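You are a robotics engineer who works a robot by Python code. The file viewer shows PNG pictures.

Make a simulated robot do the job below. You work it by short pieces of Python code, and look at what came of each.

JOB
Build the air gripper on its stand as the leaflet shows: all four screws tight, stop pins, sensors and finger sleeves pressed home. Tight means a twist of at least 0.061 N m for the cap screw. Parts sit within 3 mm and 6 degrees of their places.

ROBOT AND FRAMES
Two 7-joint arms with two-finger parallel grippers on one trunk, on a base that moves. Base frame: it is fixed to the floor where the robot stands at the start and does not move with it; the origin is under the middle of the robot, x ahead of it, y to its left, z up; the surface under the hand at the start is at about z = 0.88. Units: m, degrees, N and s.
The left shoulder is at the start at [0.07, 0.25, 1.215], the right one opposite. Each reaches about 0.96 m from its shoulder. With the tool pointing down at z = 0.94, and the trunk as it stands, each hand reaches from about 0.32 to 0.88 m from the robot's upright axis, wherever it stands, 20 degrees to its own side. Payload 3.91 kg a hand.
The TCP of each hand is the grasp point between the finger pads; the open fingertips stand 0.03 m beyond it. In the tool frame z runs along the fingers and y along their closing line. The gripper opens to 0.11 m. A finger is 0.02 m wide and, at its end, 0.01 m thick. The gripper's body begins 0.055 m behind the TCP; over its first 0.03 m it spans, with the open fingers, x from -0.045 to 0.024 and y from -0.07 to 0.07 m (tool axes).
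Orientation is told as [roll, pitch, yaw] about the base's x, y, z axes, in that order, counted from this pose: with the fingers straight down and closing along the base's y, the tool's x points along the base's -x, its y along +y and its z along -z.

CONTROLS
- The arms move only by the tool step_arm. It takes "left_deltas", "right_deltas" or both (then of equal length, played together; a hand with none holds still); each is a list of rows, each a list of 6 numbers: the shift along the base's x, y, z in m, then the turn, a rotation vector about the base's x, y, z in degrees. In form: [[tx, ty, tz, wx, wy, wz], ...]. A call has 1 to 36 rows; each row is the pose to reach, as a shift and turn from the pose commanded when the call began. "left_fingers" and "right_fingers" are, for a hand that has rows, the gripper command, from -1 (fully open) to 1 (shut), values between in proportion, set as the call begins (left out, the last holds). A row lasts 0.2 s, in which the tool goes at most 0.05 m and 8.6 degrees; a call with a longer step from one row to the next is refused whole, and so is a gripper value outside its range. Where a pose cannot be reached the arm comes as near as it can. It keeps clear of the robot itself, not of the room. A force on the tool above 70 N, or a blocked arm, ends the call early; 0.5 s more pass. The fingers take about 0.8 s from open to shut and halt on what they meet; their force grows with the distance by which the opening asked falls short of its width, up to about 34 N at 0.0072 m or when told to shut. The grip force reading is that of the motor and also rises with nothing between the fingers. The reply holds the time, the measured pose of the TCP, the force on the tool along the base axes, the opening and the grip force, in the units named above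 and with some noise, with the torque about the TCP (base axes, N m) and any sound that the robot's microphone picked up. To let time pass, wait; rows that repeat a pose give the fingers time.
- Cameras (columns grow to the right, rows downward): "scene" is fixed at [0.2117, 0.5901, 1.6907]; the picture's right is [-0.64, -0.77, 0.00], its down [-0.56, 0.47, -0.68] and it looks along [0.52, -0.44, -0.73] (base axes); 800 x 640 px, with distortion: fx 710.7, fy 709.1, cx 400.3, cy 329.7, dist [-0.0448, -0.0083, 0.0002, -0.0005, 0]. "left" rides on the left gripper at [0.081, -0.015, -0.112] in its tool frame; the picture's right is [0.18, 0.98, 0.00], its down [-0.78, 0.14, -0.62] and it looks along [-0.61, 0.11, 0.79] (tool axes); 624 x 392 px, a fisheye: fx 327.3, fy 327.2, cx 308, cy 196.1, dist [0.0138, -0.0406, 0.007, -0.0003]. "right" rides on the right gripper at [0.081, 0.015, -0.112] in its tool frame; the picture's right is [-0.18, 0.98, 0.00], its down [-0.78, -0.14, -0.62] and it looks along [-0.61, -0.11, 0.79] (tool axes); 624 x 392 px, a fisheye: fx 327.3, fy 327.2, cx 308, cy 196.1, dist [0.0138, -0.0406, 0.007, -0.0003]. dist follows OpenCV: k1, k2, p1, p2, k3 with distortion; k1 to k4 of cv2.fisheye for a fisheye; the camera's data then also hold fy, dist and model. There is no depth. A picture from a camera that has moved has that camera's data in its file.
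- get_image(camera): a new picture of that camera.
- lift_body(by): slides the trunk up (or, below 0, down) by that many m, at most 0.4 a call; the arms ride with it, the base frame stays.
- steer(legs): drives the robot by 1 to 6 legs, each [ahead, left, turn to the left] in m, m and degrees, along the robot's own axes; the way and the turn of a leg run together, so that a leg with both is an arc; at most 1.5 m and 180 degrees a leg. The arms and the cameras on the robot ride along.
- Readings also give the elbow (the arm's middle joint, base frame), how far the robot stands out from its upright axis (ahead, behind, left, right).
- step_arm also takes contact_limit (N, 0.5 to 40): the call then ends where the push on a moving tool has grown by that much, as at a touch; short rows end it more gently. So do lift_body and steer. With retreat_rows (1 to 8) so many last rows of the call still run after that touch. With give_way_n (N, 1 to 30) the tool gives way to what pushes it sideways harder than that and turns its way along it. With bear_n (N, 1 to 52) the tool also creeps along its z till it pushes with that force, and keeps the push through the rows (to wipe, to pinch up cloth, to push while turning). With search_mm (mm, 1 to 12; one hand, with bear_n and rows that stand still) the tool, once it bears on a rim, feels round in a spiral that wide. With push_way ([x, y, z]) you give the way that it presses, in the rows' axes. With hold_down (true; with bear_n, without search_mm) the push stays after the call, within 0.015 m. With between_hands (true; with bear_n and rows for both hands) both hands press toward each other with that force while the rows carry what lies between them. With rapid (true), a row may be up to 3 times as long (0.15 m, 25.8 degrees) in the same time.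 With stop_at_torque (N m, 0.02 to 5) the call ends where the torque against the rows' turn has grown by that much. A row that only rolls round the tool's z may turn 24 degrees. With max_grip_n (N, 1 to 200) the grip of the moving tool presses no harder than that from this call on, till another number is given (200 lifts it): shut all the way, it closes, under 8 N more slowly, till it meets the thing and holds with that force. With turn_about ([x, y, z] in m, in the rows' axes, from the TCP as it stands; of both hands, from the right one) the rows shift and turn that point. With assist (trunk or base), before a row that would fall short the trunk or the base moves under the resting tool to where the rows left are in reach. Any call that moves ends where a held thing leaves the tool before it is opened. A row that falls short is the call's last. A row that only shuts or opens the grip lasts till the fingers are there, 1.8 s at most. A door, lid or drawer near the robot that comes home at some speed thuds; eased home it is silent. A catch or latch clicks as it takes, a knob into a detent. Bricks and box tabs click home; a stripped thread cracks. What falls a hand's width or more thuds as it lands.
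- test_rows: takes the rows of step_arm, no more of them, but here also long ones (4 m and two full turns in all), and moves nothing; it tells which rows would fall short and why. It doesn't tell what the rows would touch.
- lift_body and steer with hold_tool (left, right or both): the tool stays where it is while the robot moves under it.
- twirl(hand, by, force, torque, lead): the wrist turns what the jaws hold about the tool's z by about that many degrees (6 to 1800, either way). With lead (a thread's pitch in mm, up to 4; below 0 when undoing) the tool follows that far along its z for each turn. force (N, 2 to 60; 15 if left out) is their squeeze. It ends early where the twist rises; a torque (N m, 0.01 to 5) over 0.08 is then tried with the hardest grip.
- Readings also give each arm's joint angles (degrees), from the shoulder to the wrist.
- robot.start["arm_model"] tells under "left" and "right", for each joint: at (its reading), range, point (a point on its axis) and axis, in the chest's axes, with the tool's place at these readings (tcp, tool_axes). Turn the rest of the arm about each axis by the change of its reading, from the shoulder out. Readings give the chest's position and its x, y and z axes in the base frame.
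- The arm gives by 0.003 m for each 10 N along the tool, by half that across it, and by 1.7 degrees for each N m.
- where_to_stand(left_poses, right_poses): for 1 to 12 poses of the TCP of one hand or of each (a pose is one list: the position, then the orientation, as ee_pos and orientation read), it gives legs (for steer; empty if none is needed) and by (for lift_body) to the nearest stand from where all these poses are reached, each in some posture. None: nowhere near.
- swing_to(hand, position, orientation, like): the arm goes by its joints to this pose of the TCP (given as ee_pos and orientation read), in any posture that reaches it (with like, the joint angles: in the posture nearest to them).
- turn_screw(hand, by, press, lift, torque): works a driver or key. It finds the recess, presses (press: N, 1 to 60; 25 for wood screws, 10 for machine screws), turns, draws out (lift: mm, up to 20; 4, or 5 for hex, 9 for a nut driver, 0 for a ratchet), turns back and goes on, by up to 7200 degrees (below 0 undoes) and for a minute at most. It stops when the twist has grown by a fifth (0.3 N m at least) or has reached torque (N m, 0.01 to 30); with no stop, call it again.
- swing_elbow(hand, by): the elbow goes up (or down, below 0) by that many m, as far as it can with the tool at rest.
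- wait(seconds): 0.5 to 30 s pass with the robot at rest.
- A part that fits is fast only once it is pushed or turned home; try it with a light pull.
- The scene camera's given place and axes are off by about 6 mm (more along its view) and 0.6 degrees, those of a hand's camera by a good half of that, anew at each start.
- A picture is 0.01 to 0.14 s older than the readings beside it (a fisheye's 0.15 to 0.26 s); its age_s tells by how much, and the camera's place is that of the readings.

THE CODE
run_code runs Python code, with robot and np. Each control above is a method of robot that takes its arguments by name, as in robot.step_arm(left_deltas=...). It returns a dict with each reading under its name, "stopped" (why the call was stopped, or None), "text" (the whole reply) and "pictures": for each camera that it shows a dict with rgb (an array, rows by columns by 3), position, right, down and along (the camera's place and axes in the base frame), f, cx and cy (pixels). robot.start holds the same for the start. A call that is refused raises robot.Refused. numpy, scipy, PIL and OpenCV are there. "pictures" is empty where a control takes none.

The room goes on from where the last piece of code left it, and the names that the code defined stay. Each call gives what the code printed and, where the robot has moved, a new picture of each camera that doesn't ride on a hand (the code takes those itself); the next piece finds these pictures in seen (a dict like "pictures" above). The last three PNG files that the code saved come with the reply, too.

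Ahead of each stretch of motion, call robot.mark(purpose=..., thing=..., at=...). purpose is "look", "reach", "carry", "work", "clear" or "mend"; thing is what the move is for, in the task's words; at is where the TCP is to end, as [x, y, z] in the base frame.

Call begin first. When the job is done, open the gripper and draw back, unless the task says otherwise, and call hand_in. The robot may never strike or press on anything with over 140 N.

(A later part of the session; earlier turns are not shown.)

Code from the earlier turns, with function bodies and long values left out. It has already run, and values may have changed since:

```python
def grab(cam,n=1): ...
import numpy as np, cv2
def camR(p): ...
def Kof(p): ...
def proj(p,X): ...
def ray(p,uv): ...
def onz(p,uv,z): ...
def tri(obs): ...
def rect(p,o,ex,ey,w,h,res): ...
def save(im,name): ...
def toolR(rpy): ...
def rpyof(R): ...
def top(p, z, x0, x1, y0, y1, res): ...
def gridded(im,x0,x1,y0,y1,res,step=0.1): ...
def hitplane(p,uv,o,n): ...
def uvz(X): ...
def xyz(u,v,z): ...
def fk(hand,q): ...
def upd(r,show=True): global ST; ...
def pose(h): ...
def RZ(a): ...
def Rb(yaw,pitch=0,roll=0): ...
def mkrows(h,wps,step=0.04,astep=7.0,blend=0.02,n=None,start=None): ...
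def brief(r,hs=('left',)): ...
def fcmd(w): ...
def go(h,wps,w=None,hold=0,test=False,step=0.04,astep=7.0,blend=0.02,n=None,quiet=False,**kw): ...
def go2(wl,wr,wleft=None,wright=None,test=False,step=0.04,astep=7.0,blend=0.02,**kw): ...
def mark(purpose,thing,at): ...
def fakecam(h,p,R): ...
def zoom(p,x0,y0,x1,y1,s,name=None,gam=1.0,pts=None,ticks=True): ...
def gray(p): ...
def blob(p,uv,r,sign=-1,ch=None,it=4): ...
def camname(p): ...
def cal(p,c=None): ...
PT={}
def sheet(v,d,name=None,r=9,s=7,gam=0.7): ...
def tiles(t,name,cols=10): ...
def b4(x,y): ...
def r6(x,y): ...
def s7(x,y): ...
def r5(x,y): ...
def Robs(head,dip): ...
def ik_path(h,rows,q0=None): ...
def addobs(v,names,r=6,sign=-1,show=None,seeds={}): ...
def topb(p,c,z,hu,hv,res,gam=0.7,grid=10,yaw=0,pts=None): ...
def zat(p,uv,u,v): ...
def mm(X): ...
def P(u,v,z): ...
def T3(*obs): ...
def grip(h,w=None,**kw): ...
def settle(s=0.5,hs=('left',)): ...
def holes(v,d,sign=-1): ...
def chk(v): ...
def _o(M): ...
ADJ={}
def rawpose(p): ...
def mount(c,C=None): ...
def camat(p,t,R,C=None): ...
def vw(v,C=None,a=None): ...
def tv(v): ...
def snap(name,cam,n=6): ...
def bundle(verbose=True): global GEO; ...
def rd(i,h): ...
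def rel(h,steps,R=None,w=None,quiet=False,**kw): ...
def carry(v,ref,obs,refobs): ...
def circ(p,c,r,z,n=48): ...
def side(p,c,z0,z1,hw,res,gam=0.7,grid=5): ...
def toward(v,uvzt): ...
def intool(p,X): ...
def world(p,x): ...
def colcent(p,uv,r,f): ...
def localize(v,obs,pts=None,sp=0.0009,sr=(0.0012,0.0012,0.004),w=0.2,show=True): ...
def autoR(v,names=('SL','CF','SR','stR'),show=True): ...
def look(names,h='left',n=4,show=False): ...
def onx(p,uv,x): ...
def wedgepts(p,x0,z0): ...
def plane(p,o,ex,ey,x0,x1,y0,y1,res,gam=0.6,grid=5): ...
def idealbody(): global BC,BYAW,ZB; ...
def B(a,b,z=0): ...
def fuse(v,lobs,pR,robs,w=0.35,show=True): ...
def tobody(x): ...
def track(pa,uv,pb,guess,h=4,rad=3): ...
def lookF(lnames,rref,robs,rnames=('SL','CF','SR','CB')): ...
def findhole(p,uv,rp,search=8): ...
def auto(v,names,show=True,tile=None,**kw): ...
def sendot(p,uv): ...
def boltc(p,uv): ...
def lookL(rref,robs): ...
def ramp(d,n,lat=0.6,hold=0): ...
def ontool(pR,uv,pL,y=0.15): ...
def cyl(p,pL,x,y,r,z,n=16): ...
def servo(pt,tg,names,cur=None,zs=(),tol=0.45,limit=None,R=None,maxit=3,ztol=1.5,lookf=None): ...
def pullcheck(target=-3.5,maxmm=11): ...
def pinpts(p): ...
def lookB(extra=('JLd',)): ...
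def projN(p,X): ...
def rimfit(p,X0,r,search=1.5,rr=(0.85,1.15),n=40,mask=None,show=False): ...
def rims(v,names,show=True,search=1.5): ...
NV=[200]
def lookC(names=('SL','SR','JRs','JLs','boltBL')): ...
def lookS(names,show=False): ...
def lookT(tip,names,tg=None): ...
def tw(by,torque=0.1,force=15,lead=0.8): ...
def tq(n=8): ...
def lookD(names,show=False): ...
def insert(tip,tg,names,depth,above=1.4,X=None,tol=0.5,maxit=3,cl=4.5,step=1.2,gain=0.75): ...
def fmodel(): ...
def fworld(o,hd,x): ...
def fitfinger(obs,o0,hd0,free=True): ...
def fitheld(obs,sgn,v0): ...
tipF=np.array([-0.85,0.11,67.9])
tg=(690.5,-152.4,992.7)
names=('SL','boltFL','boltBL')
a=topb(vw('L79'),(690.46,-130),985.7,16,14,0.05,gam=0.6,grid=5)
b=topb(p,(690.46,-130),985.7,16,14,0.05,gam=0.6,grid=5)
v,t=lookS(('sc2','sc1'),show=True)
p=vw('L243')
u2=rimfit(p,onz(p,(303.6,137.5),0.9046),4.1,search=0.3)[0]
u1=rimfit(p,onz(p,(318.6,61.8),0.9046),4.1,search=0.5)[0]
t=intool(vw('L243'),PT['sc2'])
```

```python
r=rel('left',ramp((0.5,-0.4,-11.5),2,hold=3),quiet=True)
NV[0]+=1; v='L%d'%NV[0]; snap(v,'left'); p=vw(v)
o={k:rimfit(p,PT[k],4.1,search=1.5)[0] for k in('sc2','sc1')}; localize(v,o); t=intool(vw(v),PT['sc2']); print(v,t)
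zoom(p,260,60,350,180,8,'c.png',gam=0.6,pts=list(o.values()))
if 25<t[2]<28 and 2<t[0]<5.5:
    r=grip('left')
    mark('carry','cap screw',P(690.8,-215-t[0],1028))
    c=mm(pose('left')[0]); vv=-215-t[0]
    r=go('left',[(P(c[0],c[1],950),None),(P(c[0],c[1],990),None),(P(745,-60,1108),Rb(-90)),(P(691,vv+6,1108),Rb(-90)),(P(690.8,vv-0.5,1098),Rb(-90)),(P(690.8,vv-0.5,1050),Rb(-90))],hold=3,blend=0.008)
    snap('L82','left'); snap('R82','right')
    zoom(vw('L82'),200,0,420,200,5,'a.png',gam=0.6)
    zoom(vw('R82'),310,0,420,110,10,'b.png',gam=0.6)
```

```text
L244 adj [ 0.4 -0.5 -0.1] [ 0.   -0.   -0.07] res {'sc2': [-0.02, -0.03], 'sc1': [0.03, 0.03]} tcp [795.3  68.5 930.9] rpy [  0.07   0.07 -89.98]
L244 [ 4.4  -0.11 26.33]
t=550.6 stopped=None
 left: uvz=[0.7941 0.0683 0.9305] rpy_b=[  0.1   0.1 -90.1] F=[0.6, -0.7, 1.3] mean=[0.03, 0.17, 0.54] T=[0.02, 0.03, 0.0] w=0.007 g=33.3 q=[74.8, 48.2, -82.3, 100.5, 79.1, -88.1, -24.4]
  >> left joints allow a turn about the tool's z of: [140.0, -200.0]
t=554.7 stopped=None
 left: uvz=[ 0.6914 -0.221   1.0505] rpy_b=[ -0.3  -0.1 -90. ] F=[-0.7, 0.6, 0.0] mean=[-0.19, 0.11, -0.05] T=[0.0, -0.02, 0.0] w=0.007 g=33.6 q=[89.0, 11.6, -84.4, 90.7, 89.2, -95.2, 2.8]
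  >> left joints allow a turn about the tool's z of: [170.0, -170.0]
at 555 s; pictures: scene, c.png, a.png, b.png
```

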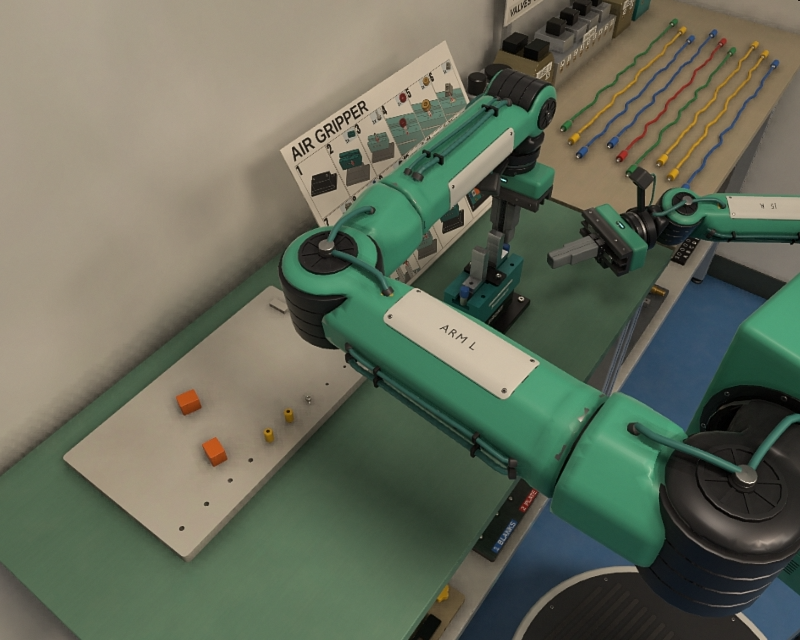

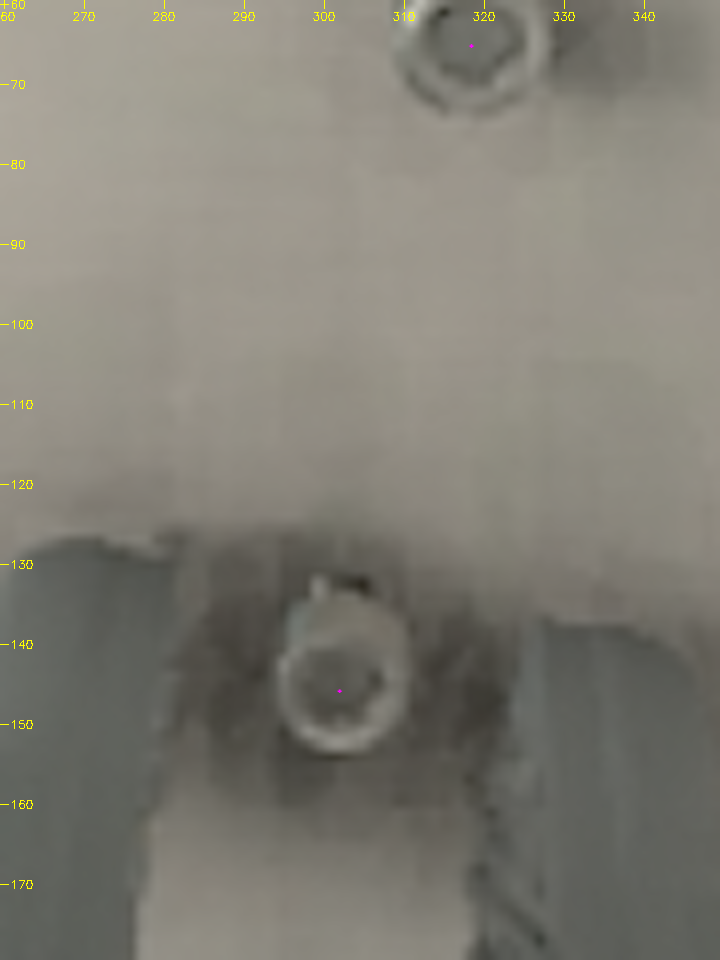

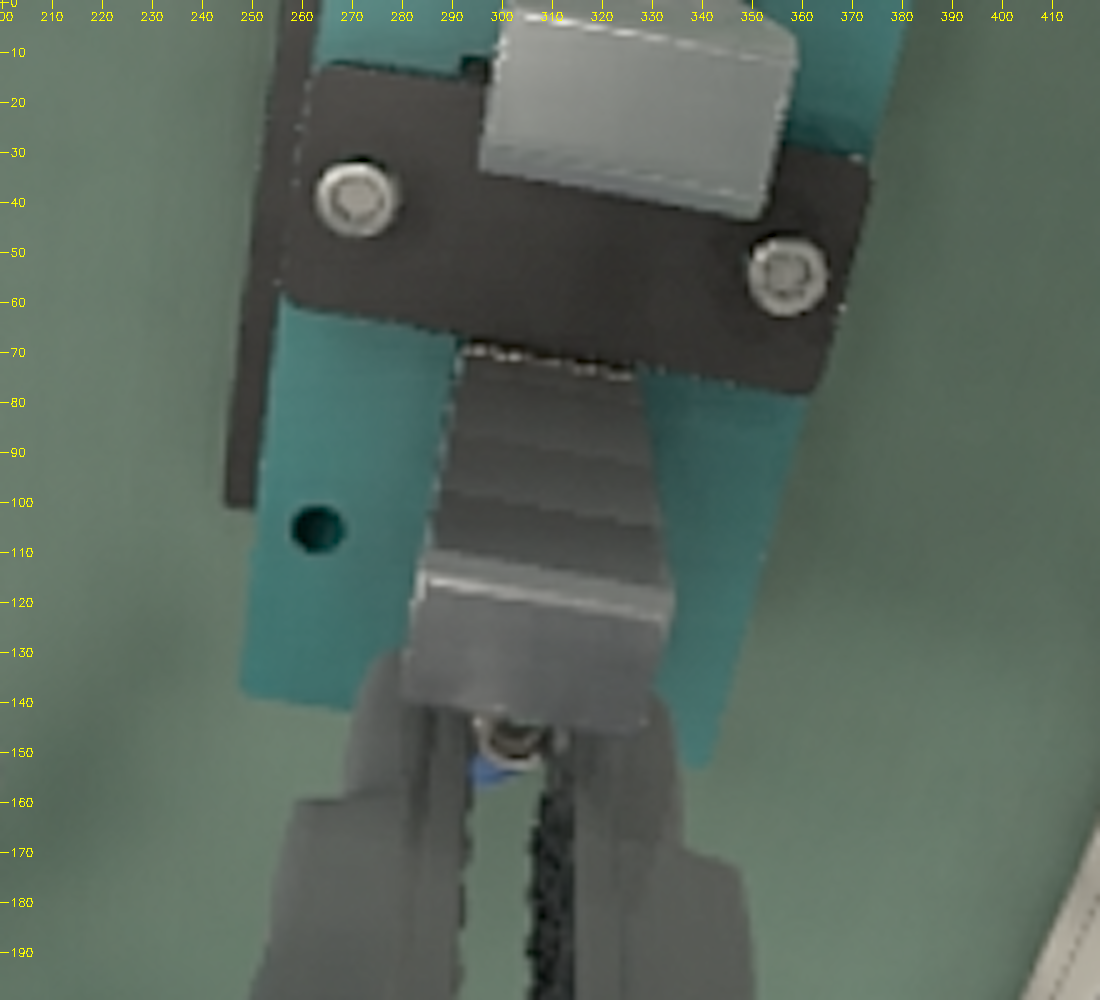

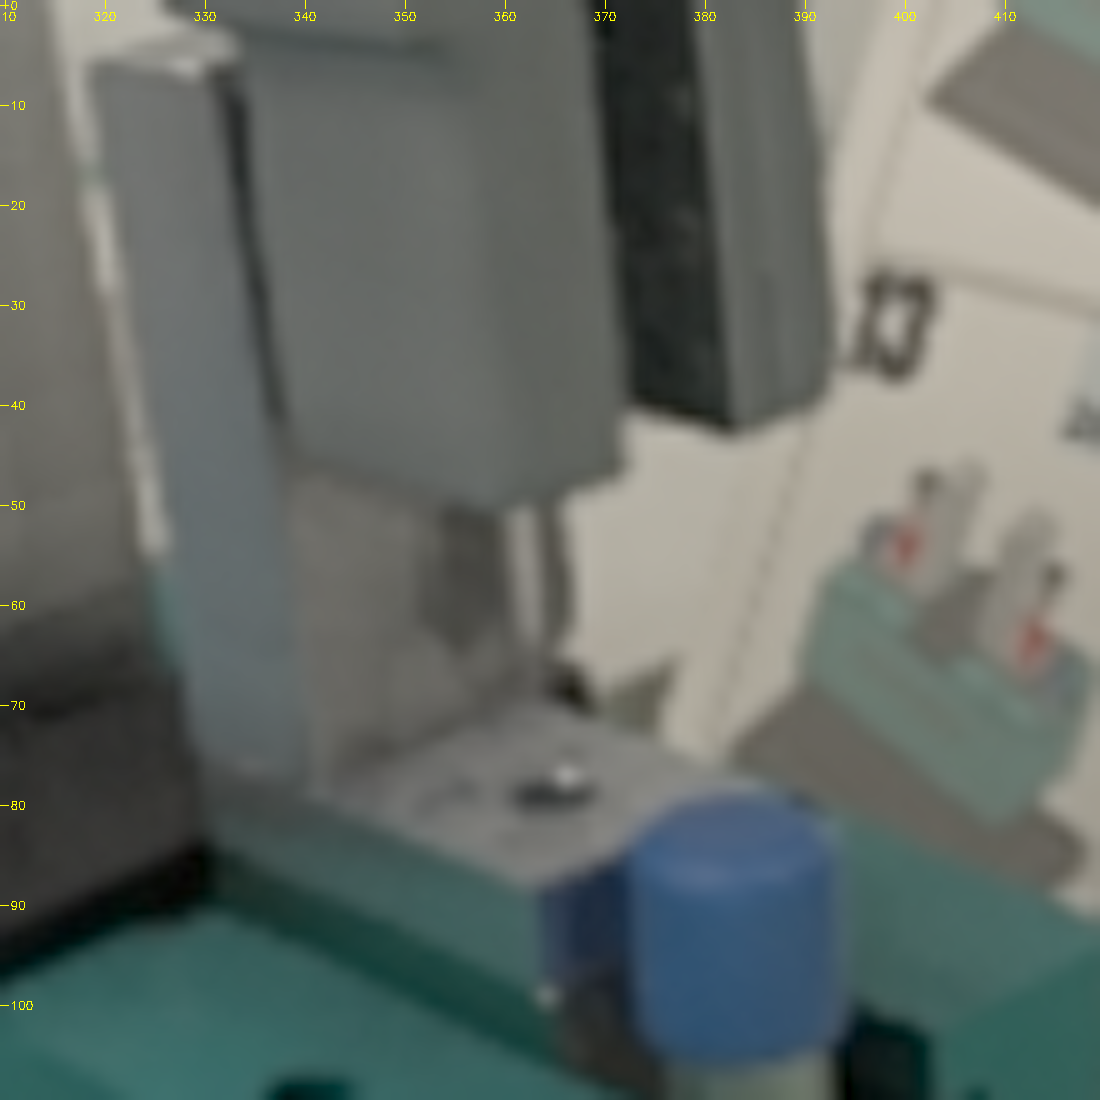

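```python
o=rims('L82',('SR','hF','hB'))
p=vw('L82'); autoR('R82',('SR',)); pR=vw('R82')
print('hF in R',proj(pR,PT['hF']))
print(ontool(pR,(363.8,64.5),p),ontool(pR,(362.5,52),p))
w=9.7
obs=[('L82',(11.5,-w,58),(280.7,138.6)),('L82',(11.5,w,58),(328.3,147)),('L82',(1.5,-w,58),(284.3,115.3)),('L82',(1.5,w,58),(334.3,123)),
('R82',(24.9,0,7.7),(364.9,78.7)),('R82',(33.9,-w,7.7),(363,88.2))]
o_,R_=fitfinger(obs,(690.8,-190,985.7),-90)
print('screw hole',(o_+R_@[24.9,0,7.7]).round(2))
for z in(993,993.4,993.7): print(z,mm(onz(pR,(364.9,78.7),z/1e3)))
tip=np.array([4.6,0.15,46.3]); print(mm(world(p,tip)))
zoom(pR,350,45,380,90,22,'b.png',gam=0.6,pts=list(cyl(pR,p,4.6,0.15,2.4,45.5))+list(cyl(pR,p,4.6,0.15,2.4,38))+list(circ(pR,(690.8,-215.1),2.8,993.4,n=16)))
```

```text
L82 adj [1.1 1.4 0.4] [ 0.01 -0.   -0.34] res {'SR': [-0.11, -0.03], 'hF': [0.04, -0.02], 'hB': [0.08, 0.03]} tcp [ 692.3 -219.3 1050.2] rpy [ -0.35  -0.03 -90.26]
R82 adj [-0.5 -0.3 -1. ] [-0.  0.  0.] res {'SR': [-0.0, 0.03]} tcp [ 606.6 -274.9  990.9] rpy [  -0.36   84.1  -123.08]
hF in R [302.0764  79.0047]
[ 4.8574  0.15   47.1797] [ 4.8419  0.15   38.491 ]
origin [ 691.24 -190.63  985.55] tilt [-0.29 -0.31] heading -90.41
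[[0.2, -0.5], [-0.0, -1.1], [0.2, 0.4], [-0.5, 1.1], [0.1, 0.2], [0.0, -0.5]]
screw hole [ 691.1  -215.49  993.39]
993 [ 691.8 -214.6  993. ]
993.4 [ 691.2 -215.3  993.4]
993.7 [ 690.8 -215.8  993.7]
[ 692.2 -214.8 1003.9]
at 555 s; pictures: b.png
```

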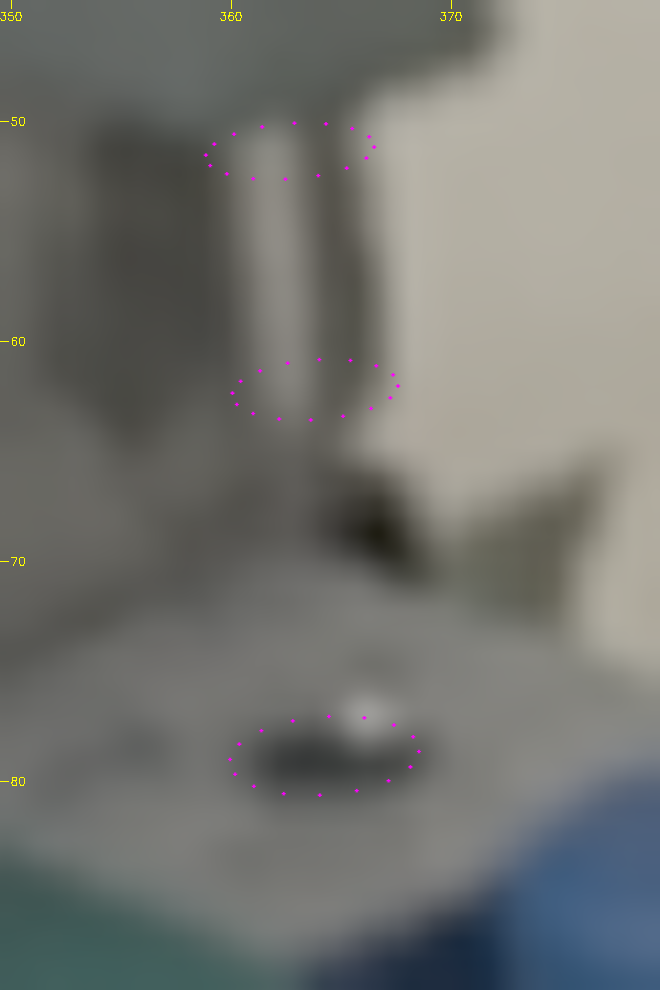

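```python
tip=np.array([4.7,0.1,46.6]); tg=(690.95,-215.3,993.4)
X0=mm(world(vw('L82'),tip)); e=np.array(tg)-X0
r=rel('left',ramp((e[0]*0.8,e[1]*0.8,e[2]+1.6),2,hold=3),quiet=True)
v,X=lookT(tip,('SR','hF','hB'),tg); p=vw(v)
snap('R83','right'); autoR('R83',('SR',)); pR=vw('R83')
zoom(p,240,10,400,170,6,'a.png',gam=0.6,pts=[proj(p,PT[k]) for k in('SR','hF','hB')])
zoom(pR,350,50,380,90,22,'b.png',gam=0.6,pts=list(cyl(pR,p,4.7,0.1,2.4,45.8))+list(cyl(pR,p,4.7,0.1,2.4,38))+list(circ(pR,tg[:2],2.8,993.4,n=16)))
```

```text
L245 adj [ 0.3  0.9 -0.1] [-0.    0.   -0.31] res {'SR': [-0.12, 0.06], 'hF': [0.16, -0.08], 'hB': [-0.05, 0.01]} tcp [ 690.  -219.5 1042. ] rpy [ -0.25   0.02 -90.21]
tip [ 689.9 -214.8  995.4] to go [ 1.05 -0.5  -2.  ]
R83 adj [-0.4 -0.3 -0.9] [-0.  0.  0.] res {'SR': [-0.0, 0.03]} tcp [ 606.6 -274.9  991. ] rpy [  -0.37   84.1  -123.09]
at 556 s; pictures: scene, a.png, b.png
```

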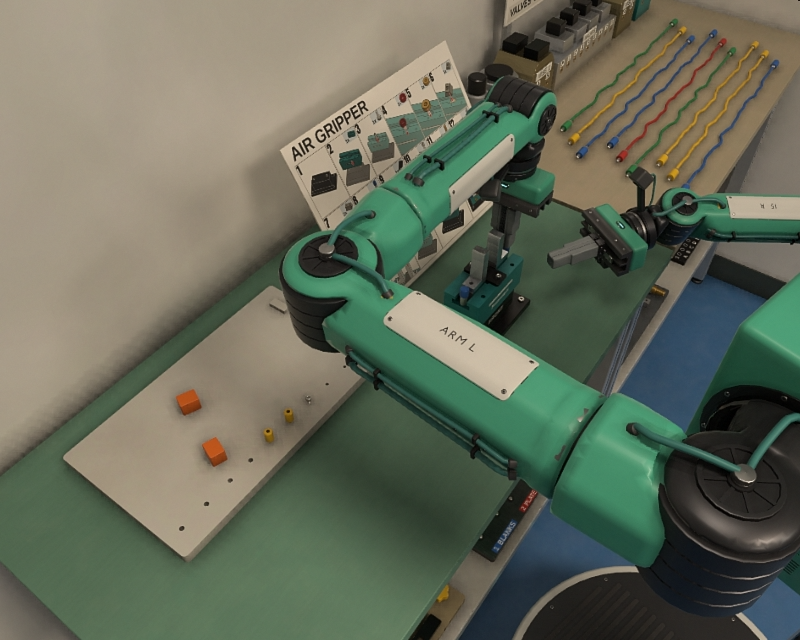

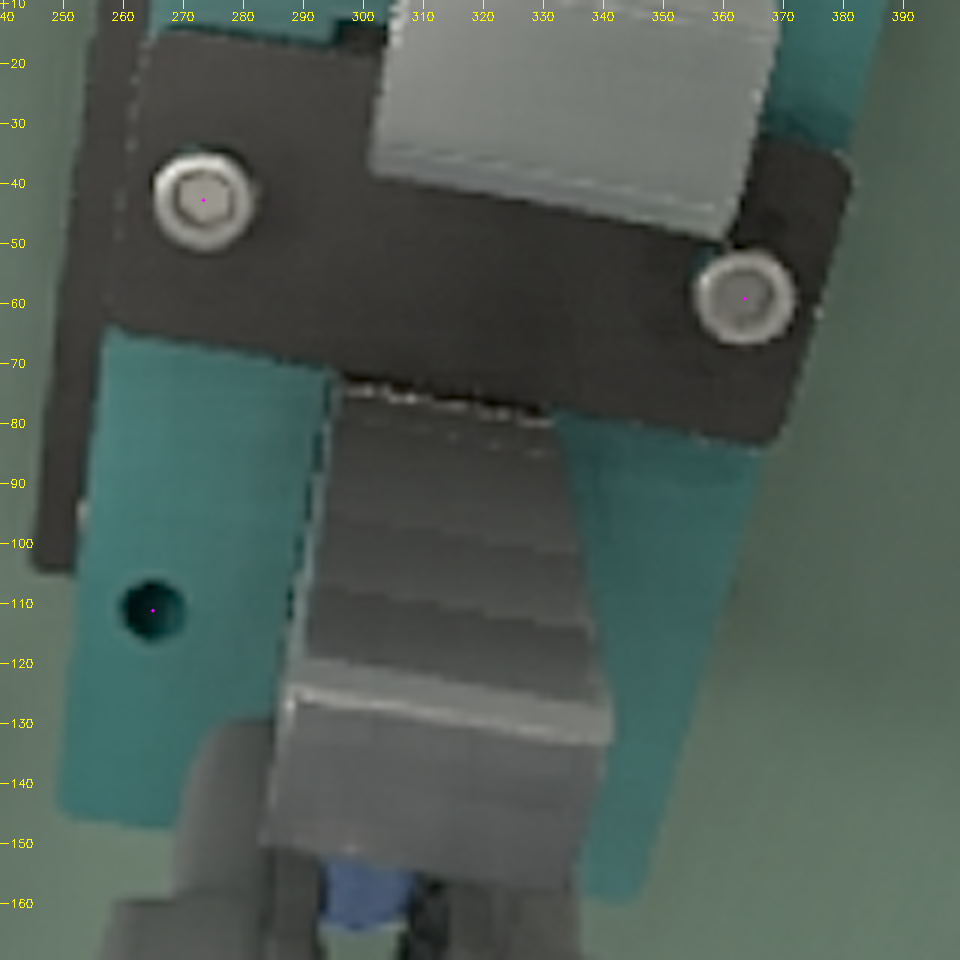

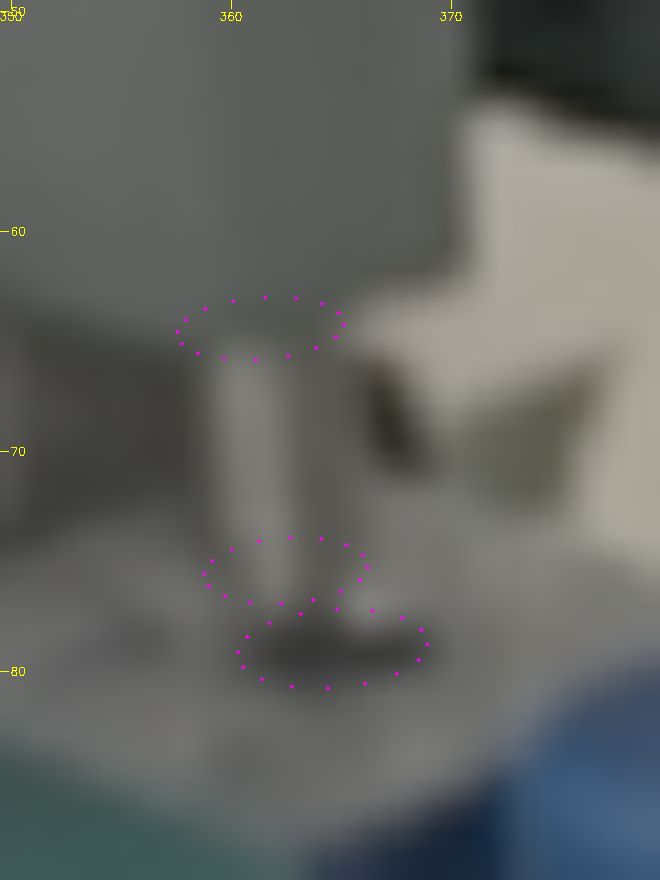

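```python
X=insert(tip,tg,('SR','hF','hB'),14.0,X=X,gain=0.75,tol=0.45)
snap('R84','right'); zoom(vw('R84'),310,0,420,110,10,'b.png',gam=0.6)
```

```text
L246 adj [ 0.1  0.3 -0.1] [ 0.    0.   -0.44] res {'SR': [-0.17, -0.05], 'hF': [0.12, 0.02], 'hB': [0.02, 0.02]} tcp [ 691.1 -219.4 1042. ] rpy [ -0.3   -0.09 -90.26]
tip [ 691.  -214.8  995.4] to go [-0.05 -0.5  -2.  ]
L247 adj [-0.1  1.   1.2] [ 0.    0.01 -0.36] res {'SR': [-0.21, 0.01], 'hF': [0.08, -0.01], 'hB': [0.09, -0.0]} tcp [ 691.5 -219.8 1040.9] rpy [ -0.41  -0.12 -90.24]
tip [ 691.3 -215.2  994.3] to go [-0.35 -0.1  -0.9 ]
t=560.5 stopped=None
 left: uvz=[ 0.6897 -0.2201  1.0284] rpy_b=[ -0.3  -0.2 -90. ] F=[-1.1, 0.7, 4.5] mean=None T=[-0.06, 0.0, 0.02] w=0.007 g=34.0 q=[87.2, 11.6, -85.4, 90.8, 87.4, -93.8, 2.8]
  >> left joints allow a turn about the tool's z of: [170.0, -170.0]
L248 adj [0.4 0.4 0.2] [-0.    0.01 -0.32] res {'SR': [-0.26, -0.03], 'hF': [0.16, 0.1], 'hB': [0.05, -0.07]} tcp [ 691.  -219.9 1028. ] rpy [ -0.38  -0.12 -90.21]
tip [ 690.8 -215.3  981.4] to go [ 0.15  0.   12.  ]
at 561 s; pictures: scene, b.png
```

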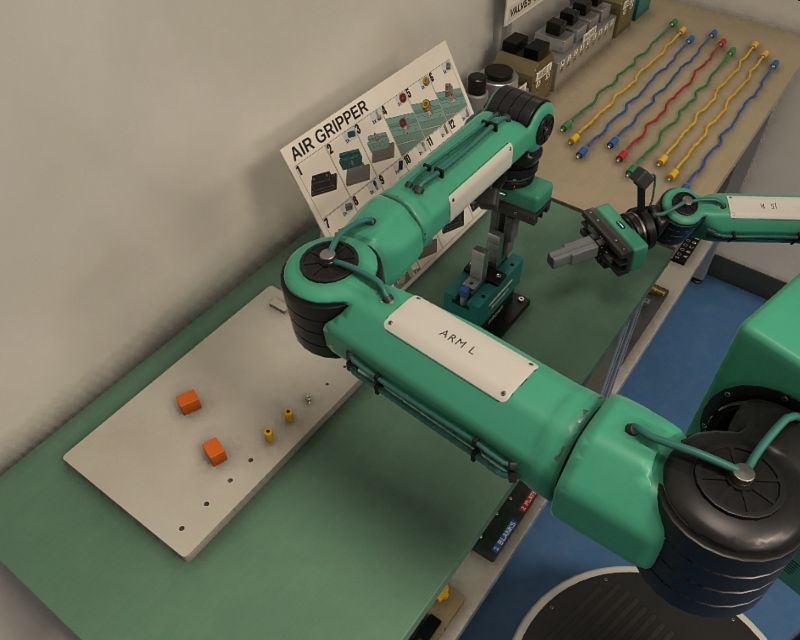

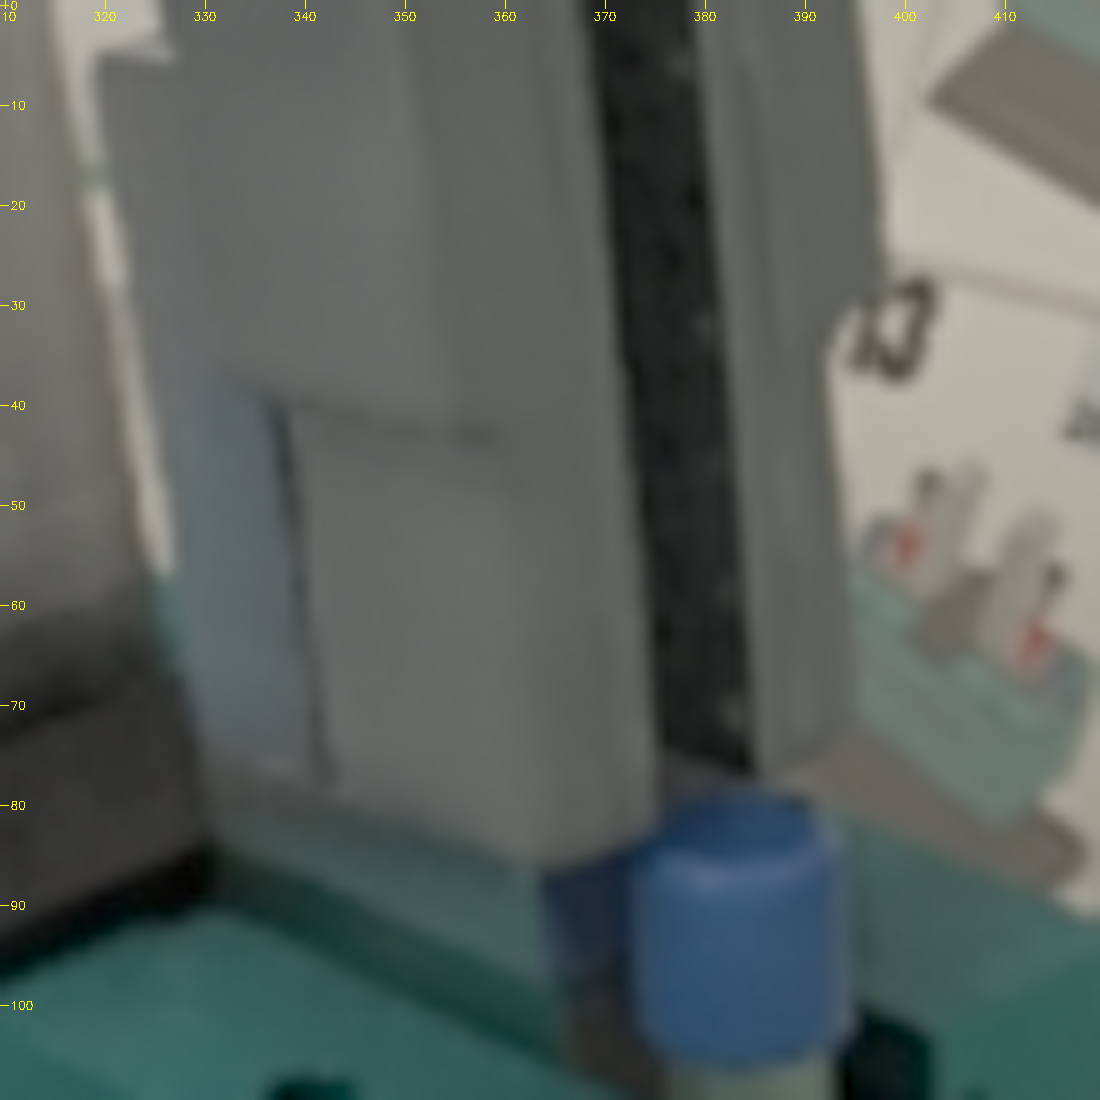

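```python
mark('clear','cap screw',P(691,-220,1088))
r=rel('left',[(0,0,1.0),(0,0,1.6),(0,-0.5,6),(0,-1,30),(0,-1,56)],w=0.02,quiet=True)
mark('reach','cap screw',P(795.2,116.9,931.2))
r=go('left',[(P(692,-212,1092),None),(P(715,-100,1092),Rb(-90)),(P(785,90,1030),Rb(-90)),(P(795.2,116.9,990),Rb(-90)),(P(795.2,116.9,944),Rb(-90))],hold=3)
snap('L85','left'); p=vw('L85')
zoom(p,260,50,350,200,6,'a.png',gam=0.6,pts=[proj(p,PT[k]) for k in('sc1','sen1')])
snap('R85','right'); zoom(vw('R85'),310,30,420,110,10,'b.png',gam=0.6)
```

```text
t=566.6 stopped=None
 left: uvz=[0.7954 0.1167 0.9446] rpy_b=[  0.4  -0.1 -89.9] F=[-0.2, 0.4, -0.2] mean=[-0.13, -0.34, 0.11] T=[-0.02, 0.05, -0.02] w=0.0204 g=0.1 q=[78.2, 54.5, -85.6, 102.6, 81.8, -86.1, -28.1]
  >> left joints allow a turn about the tool's z of: [140.0, -200.0]
at 567 s; pictures: scene, a.png, b.png
```

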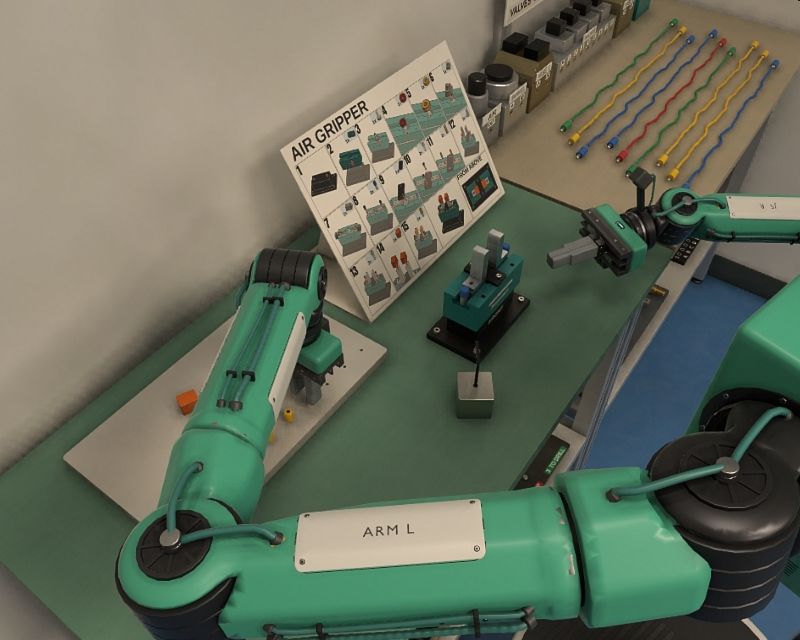

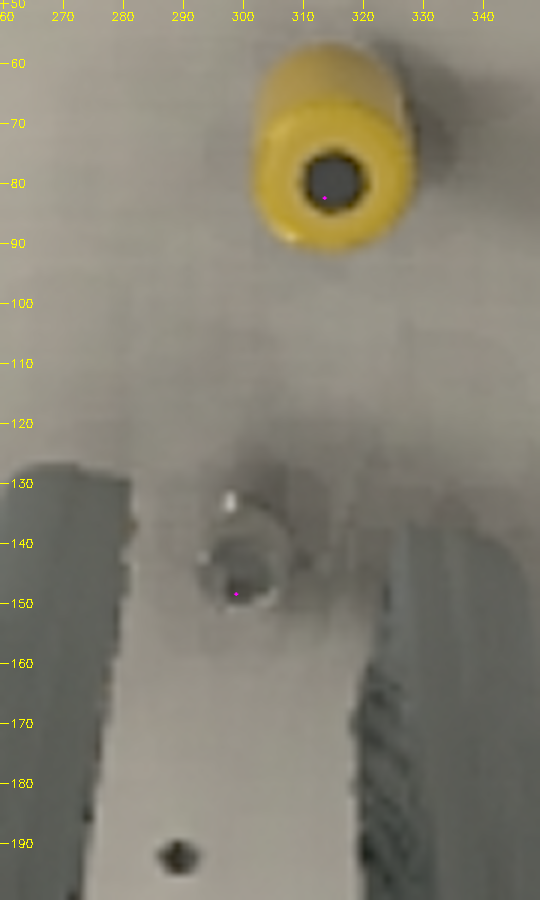

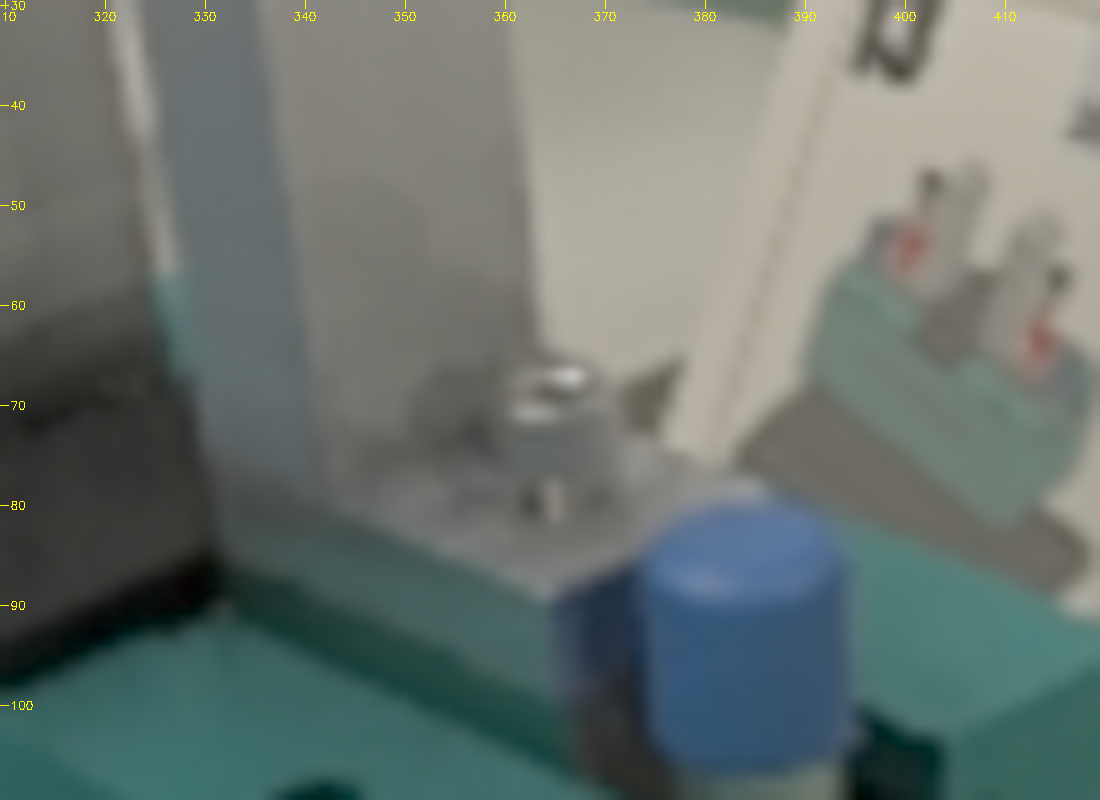

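```python
PT['sc1']=P(794.9,114.2,904.6)
p=vw('L85'); u1=rimfit(p,onz(p,(300,145.3),0.9046),4.1,search=0.3)[0]; print(u1)
localize('L85',{'sc1':u1,'sen1':sendot(p,(315.3,79.7))}); t=intool(vw('L85'),PT['sc1']); print(t)
r=rel('left',ramp(((t[1]-0.15)*0.8,(t[0]+3.7)*0.8,26.6-t[2]),2,hold=3),R=Rb(-90),quiet=True)
NV[0]+=1; v='L%d'%NV[0]; snap(v,'left'); p=vw(v)
s=sendot(p,proj(p,PT['sen1'])); localize(v,{'sen1':s},show=False); p=vw(v)
o={'sc1':rimfit(p,PT['sc1'],4.1,search=0.8)[0],'sen1':s}; localize(v,o); t=intool(vw(v),PT['sc1']); print(v,t)
zoom(p,260,60,350,180,8,'c.png',gam=0.6,pts=list(o.values()))
if 25<t[2]<28 and -6<t[0]<-2:
    r=grip('left')
    vv=-133.8-t[0]
    mark('carry','cap screw',P(690.2,vv,1028))
    c=mm(pose('left')[0])
    r=go('left',[(P(c[0],c[1],950),None),(P(c[0],c[1],990),None),(P(735,-20,1062),Rb(-90)),(P(692,vv+16,1062),Rb(-90)),(P(690.2,vv+1,1056),Rb(-90)),(P(690.2,vv+0.5,1048),Rb(-90))],hold=3,blend=0.008)
    snap('L86','left'); snap('R86','right')
    zoom(vw('L86'),220,20,400,200,6,'a.png',gam=0.6)
    zoom(vw('R86'),250,0,340,90,11,'b.png',gam=0.6)
```

```text
[299.7419 144.4024]
L85 adj [-0.1 -2.1 -1.4] [ 0.02  0.01 -0.66] res {'sc1': [-0.2, -0.28], 'sen1': [0.15, 0.25]} tcp [795.3 115.6 942.7] rpy [  0.26  -0.02 -90.45]
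[-1.44 -0.56 38.1 ]
L249 adj [1.8 0.6 3.2] [-0.02 -0.01  0.29] res {'sc1': [0.14, 0.27], 'sen1': [-0.08, -0.2]} tcp [795.8 119.1 934.8] rpy [ -0.12   0.36 -89.6 ]
L249 [-5.06 -0.9  30.18]
at 568 s; pictures: scene, c.png
```

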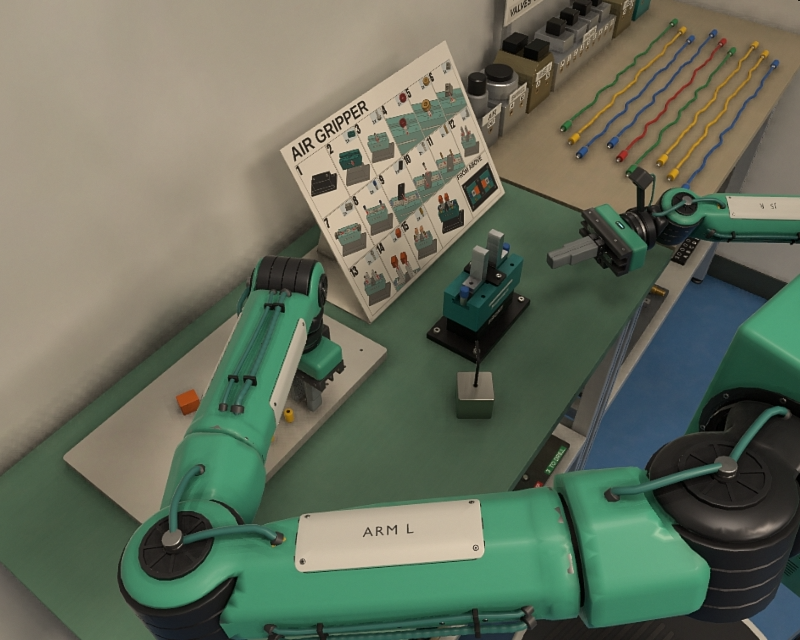

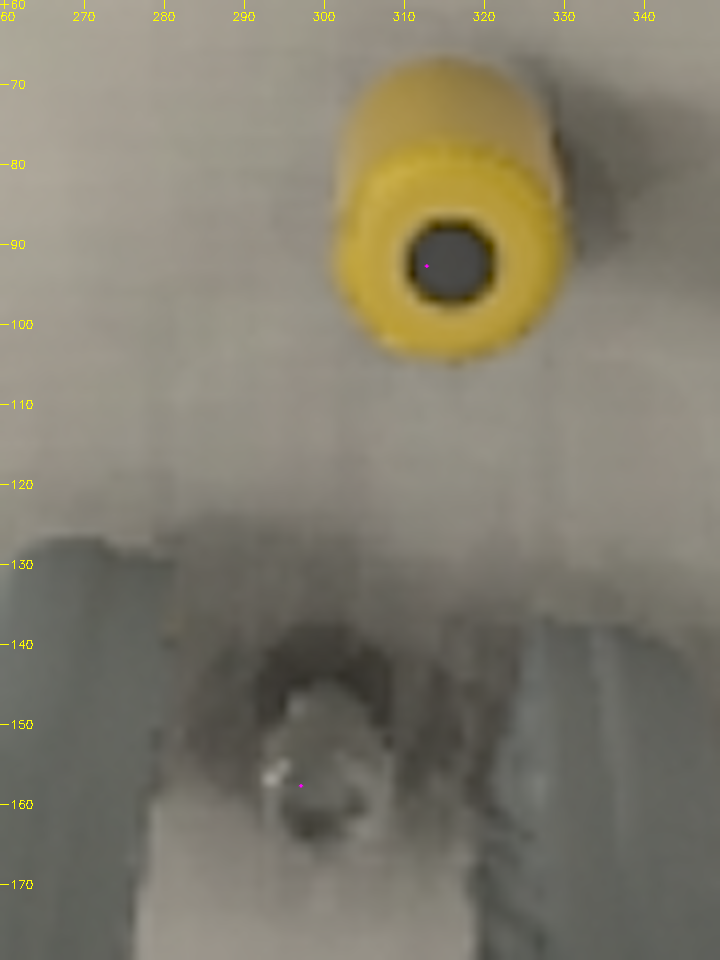

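```python
ADJ.pop('L249',None)
localize('L249',{'sc1':np.array([300.2,159.8]),'sen1':blob(vw('L249'),(315.7,92.2),5.5)}); t=intool(vw('L249'),PT['sc1']); print(t)
ADJ.pop('L85',None)
localize('L85',{'sc1':np.array([300.0,145.3]),'sen1':blob(vw('L85'),(315.3,79.7),5.2)}); print(intool(vw('L85'),PT['sc1']))
```

```text
L249 adj [ 0.5 -1.6 -1.4] [ 0.01 -0.01  0.38] res {'sc1': [0.21, -0.13], 'sen1': [-0.16, 0.12]} tcp [794.5 116.9 930.2] rpy [ -0.12   0.39 -89.52]
[-2.88  0.42 25.56]
L85 adj [-0.3 -2.4 -2.7] [ 0.02  0.   -0.06] res {'sc1': [0.0, -0.29], 'sen1': [-0.01, 0.25]} tcp [795.1 115.4 941.4] rpy [  0.27  -0.02 -89.84]
[-1.18 -0.33 36.79]
at 568 s; pictures: none, as the robot has not moved
```

```python
r=grip('left')
vv=-133.8+3.2
mark('carry','cap screw',P(690.2,vv,1028))
c=mm(pose('left')[0])
r=go('left',[(P(c[0],c[1],950),None),(P(c[0],c[1],990),None),(P(735,-20,1062),Rb(-90)),(P(692,vv+16,1062),Rb(-90)),(P(690.2,vv+1.5,1056),Rb(-90)),(P(690.2,vv+1,1048),Rb(-90))],hold=3,blend=0.008)
snap('L86','left'); snap('R86','right')
zoom(vw('L86'),220,20,400,200,6,'a.png',gam=0.6)
zoom(vw('R86'),250,0,340,90,11,'b.png',gam=0.6)
```

```text
t=568.2 stopped=None
 left: uvz=[0.7946 0.1182 0.9316] rpy_b=[ -0.1   0.2 -90.5] F=[-0.5, 0.0, 0.1] mean=[-0.13, 0.25, 0.03] T=[0.0, 0.03, 0.01] w=0.007 g=33.4 q=[77.2, 54.3, -86.0, 102.1, 81.2, -85.6, -28.8]
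  >> left joints allow a turn about the tool's z of: [140.0, -200.0]
t=571.6 stopped=None
 left: uvz=[ 0.6894 -0.128   1.0497] rpy_b=[ -0.3  -0.1 -89.9] F=[0.3, -0.7, 0.2] mean=[0.01, 0.02, -0.03] T=[0.0, 0.02, 0.0] w=0.007 g=34.3 q=[87.1, 24.6, -82.5, 104.0, 88.9, -96.5, 3.0]
  >> left joints allow a turn about the tool's z of: [170.0, -170.0]
at 572 s; pictures: scene, a.png, b.png
```

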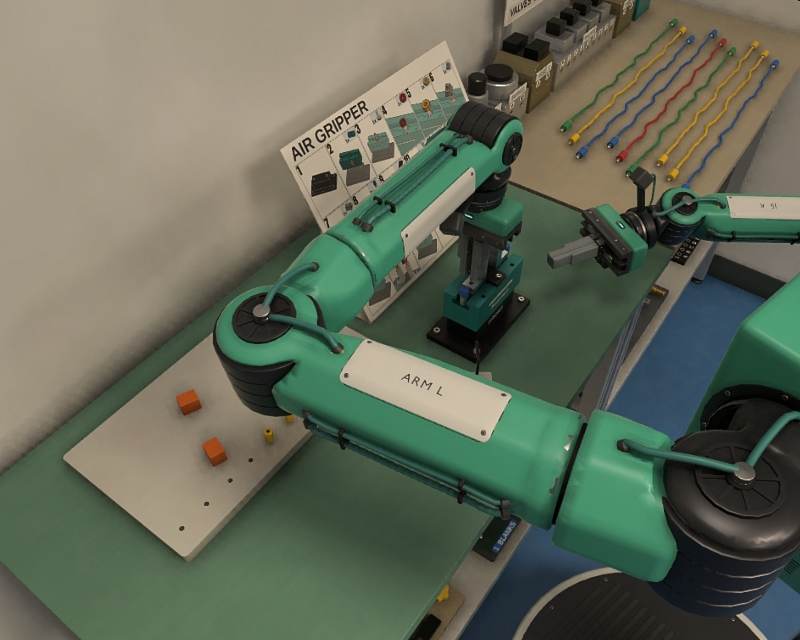

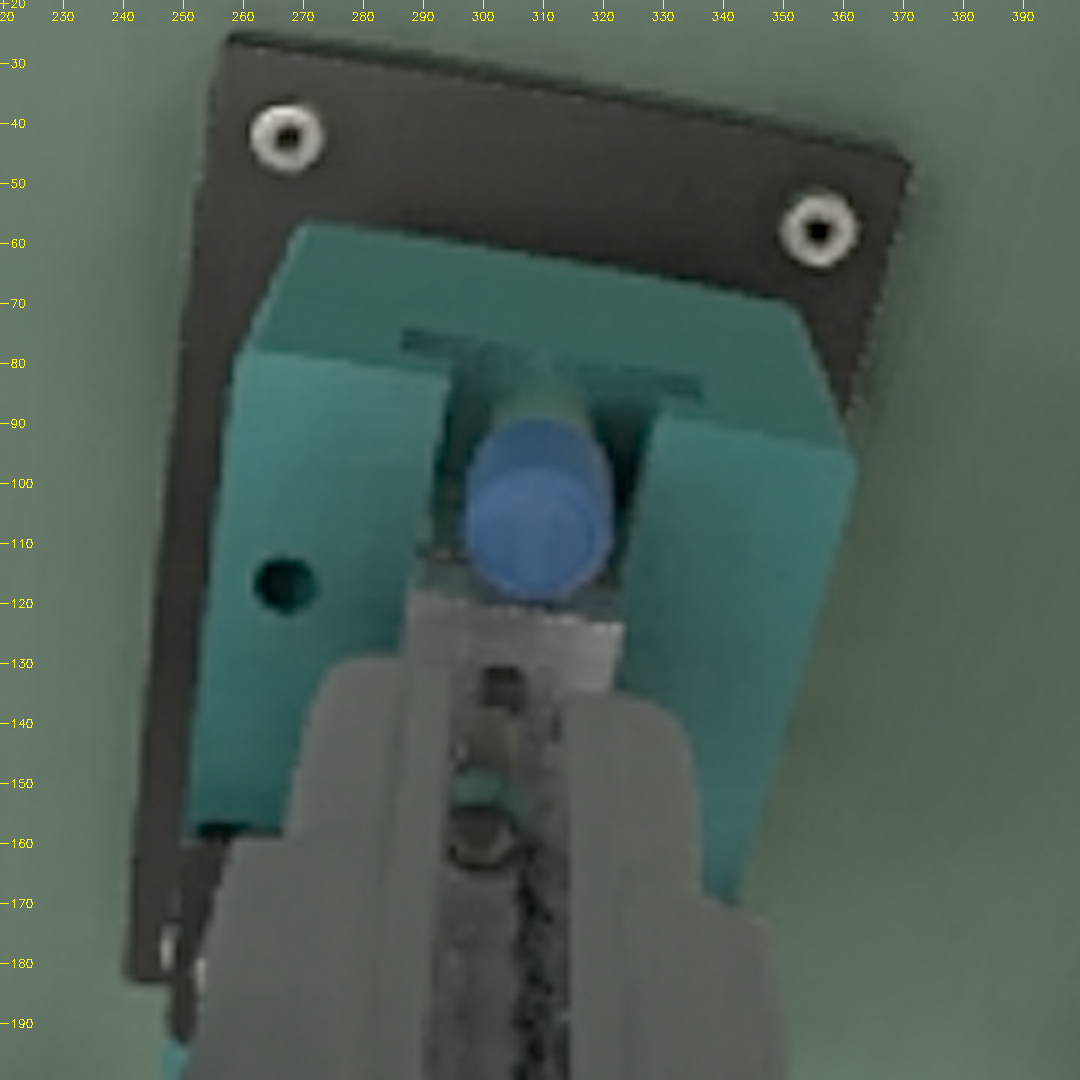

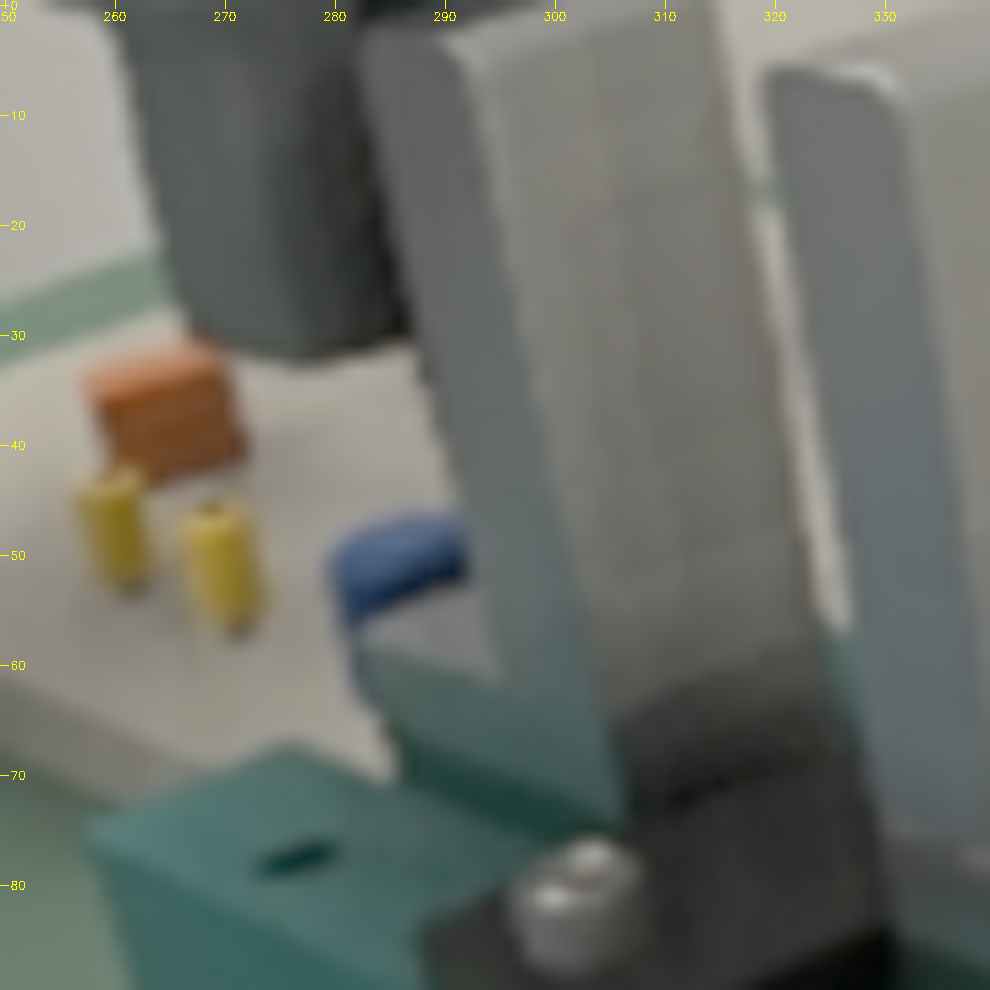

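```python
o=rims('L86',('SL','boltFL','boltBL')); p=vw('L86')
def attool(p,uv,z):
    a=intool(p,onz(p,uv,1.0)); b=intool(p,onz(p,uv,0.99)); return a+(b-a)*(z-a[2])/(b[2]-a[2])
print('check screw1',attool(vw('L53'),(302.3,135.4),46.5),'screw2',attool(vw('L56'),(301.6,132.6),46.3))
hd=rimfit(p,world(p,attool(p,(299.7,159),26.3)),4.1,search=0.4)[0]
print(attool(p,hd,26.3),attool(p,(301.2,141.6),46.3))
print('hole',rimfit(p,P(690.2,-133.8,993.4),2.8,mask=lambda a:a<190 or a>350))
print('foot end',mm(onz(p,(287.7,117.7),0.9934)),mm(onz(p,(323.7,123.3),0.9934)))
t=attool(p,(301.2,141.6),46.3)
zoom(p,283,112,328,170,18,'a.png',gam=0.55,pts=list(cyl(p,p,t[0],t[1],2.4,45.8))+list(circ(p,(690.2,-133.8),2.8,993.4,n=16)))
```

```text
L86 adj [-0.2 -0.6  0.5] [ 0.01  0.11 -0.04] res {'SL': [0.39, 0.11], 'boltFL': [-0.4, -0.37], 'boltBL': [-0.12, 0.15]} tcp [ 688.8 -128.1 1050.2] rpy [ -0.23  -0.13 -89.86]
check screw1 [-0.5686  0.5764 46.5   ] screw2 [ 1.133  -0.0882 46.3   ]
[-3.2353  0.7414 26.3   ] [-4.3114  0.6339 46.3   ]
hole (array([303.0274, 133.8739]), array([ 690.135 , -133.1062,  993.4   ]), np.float64(2.380089565706202))
foot end [ 680.  -124.6  993.4] [ 700.3 -124.3  993.4]
at 572 s; pictures: a.png
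```

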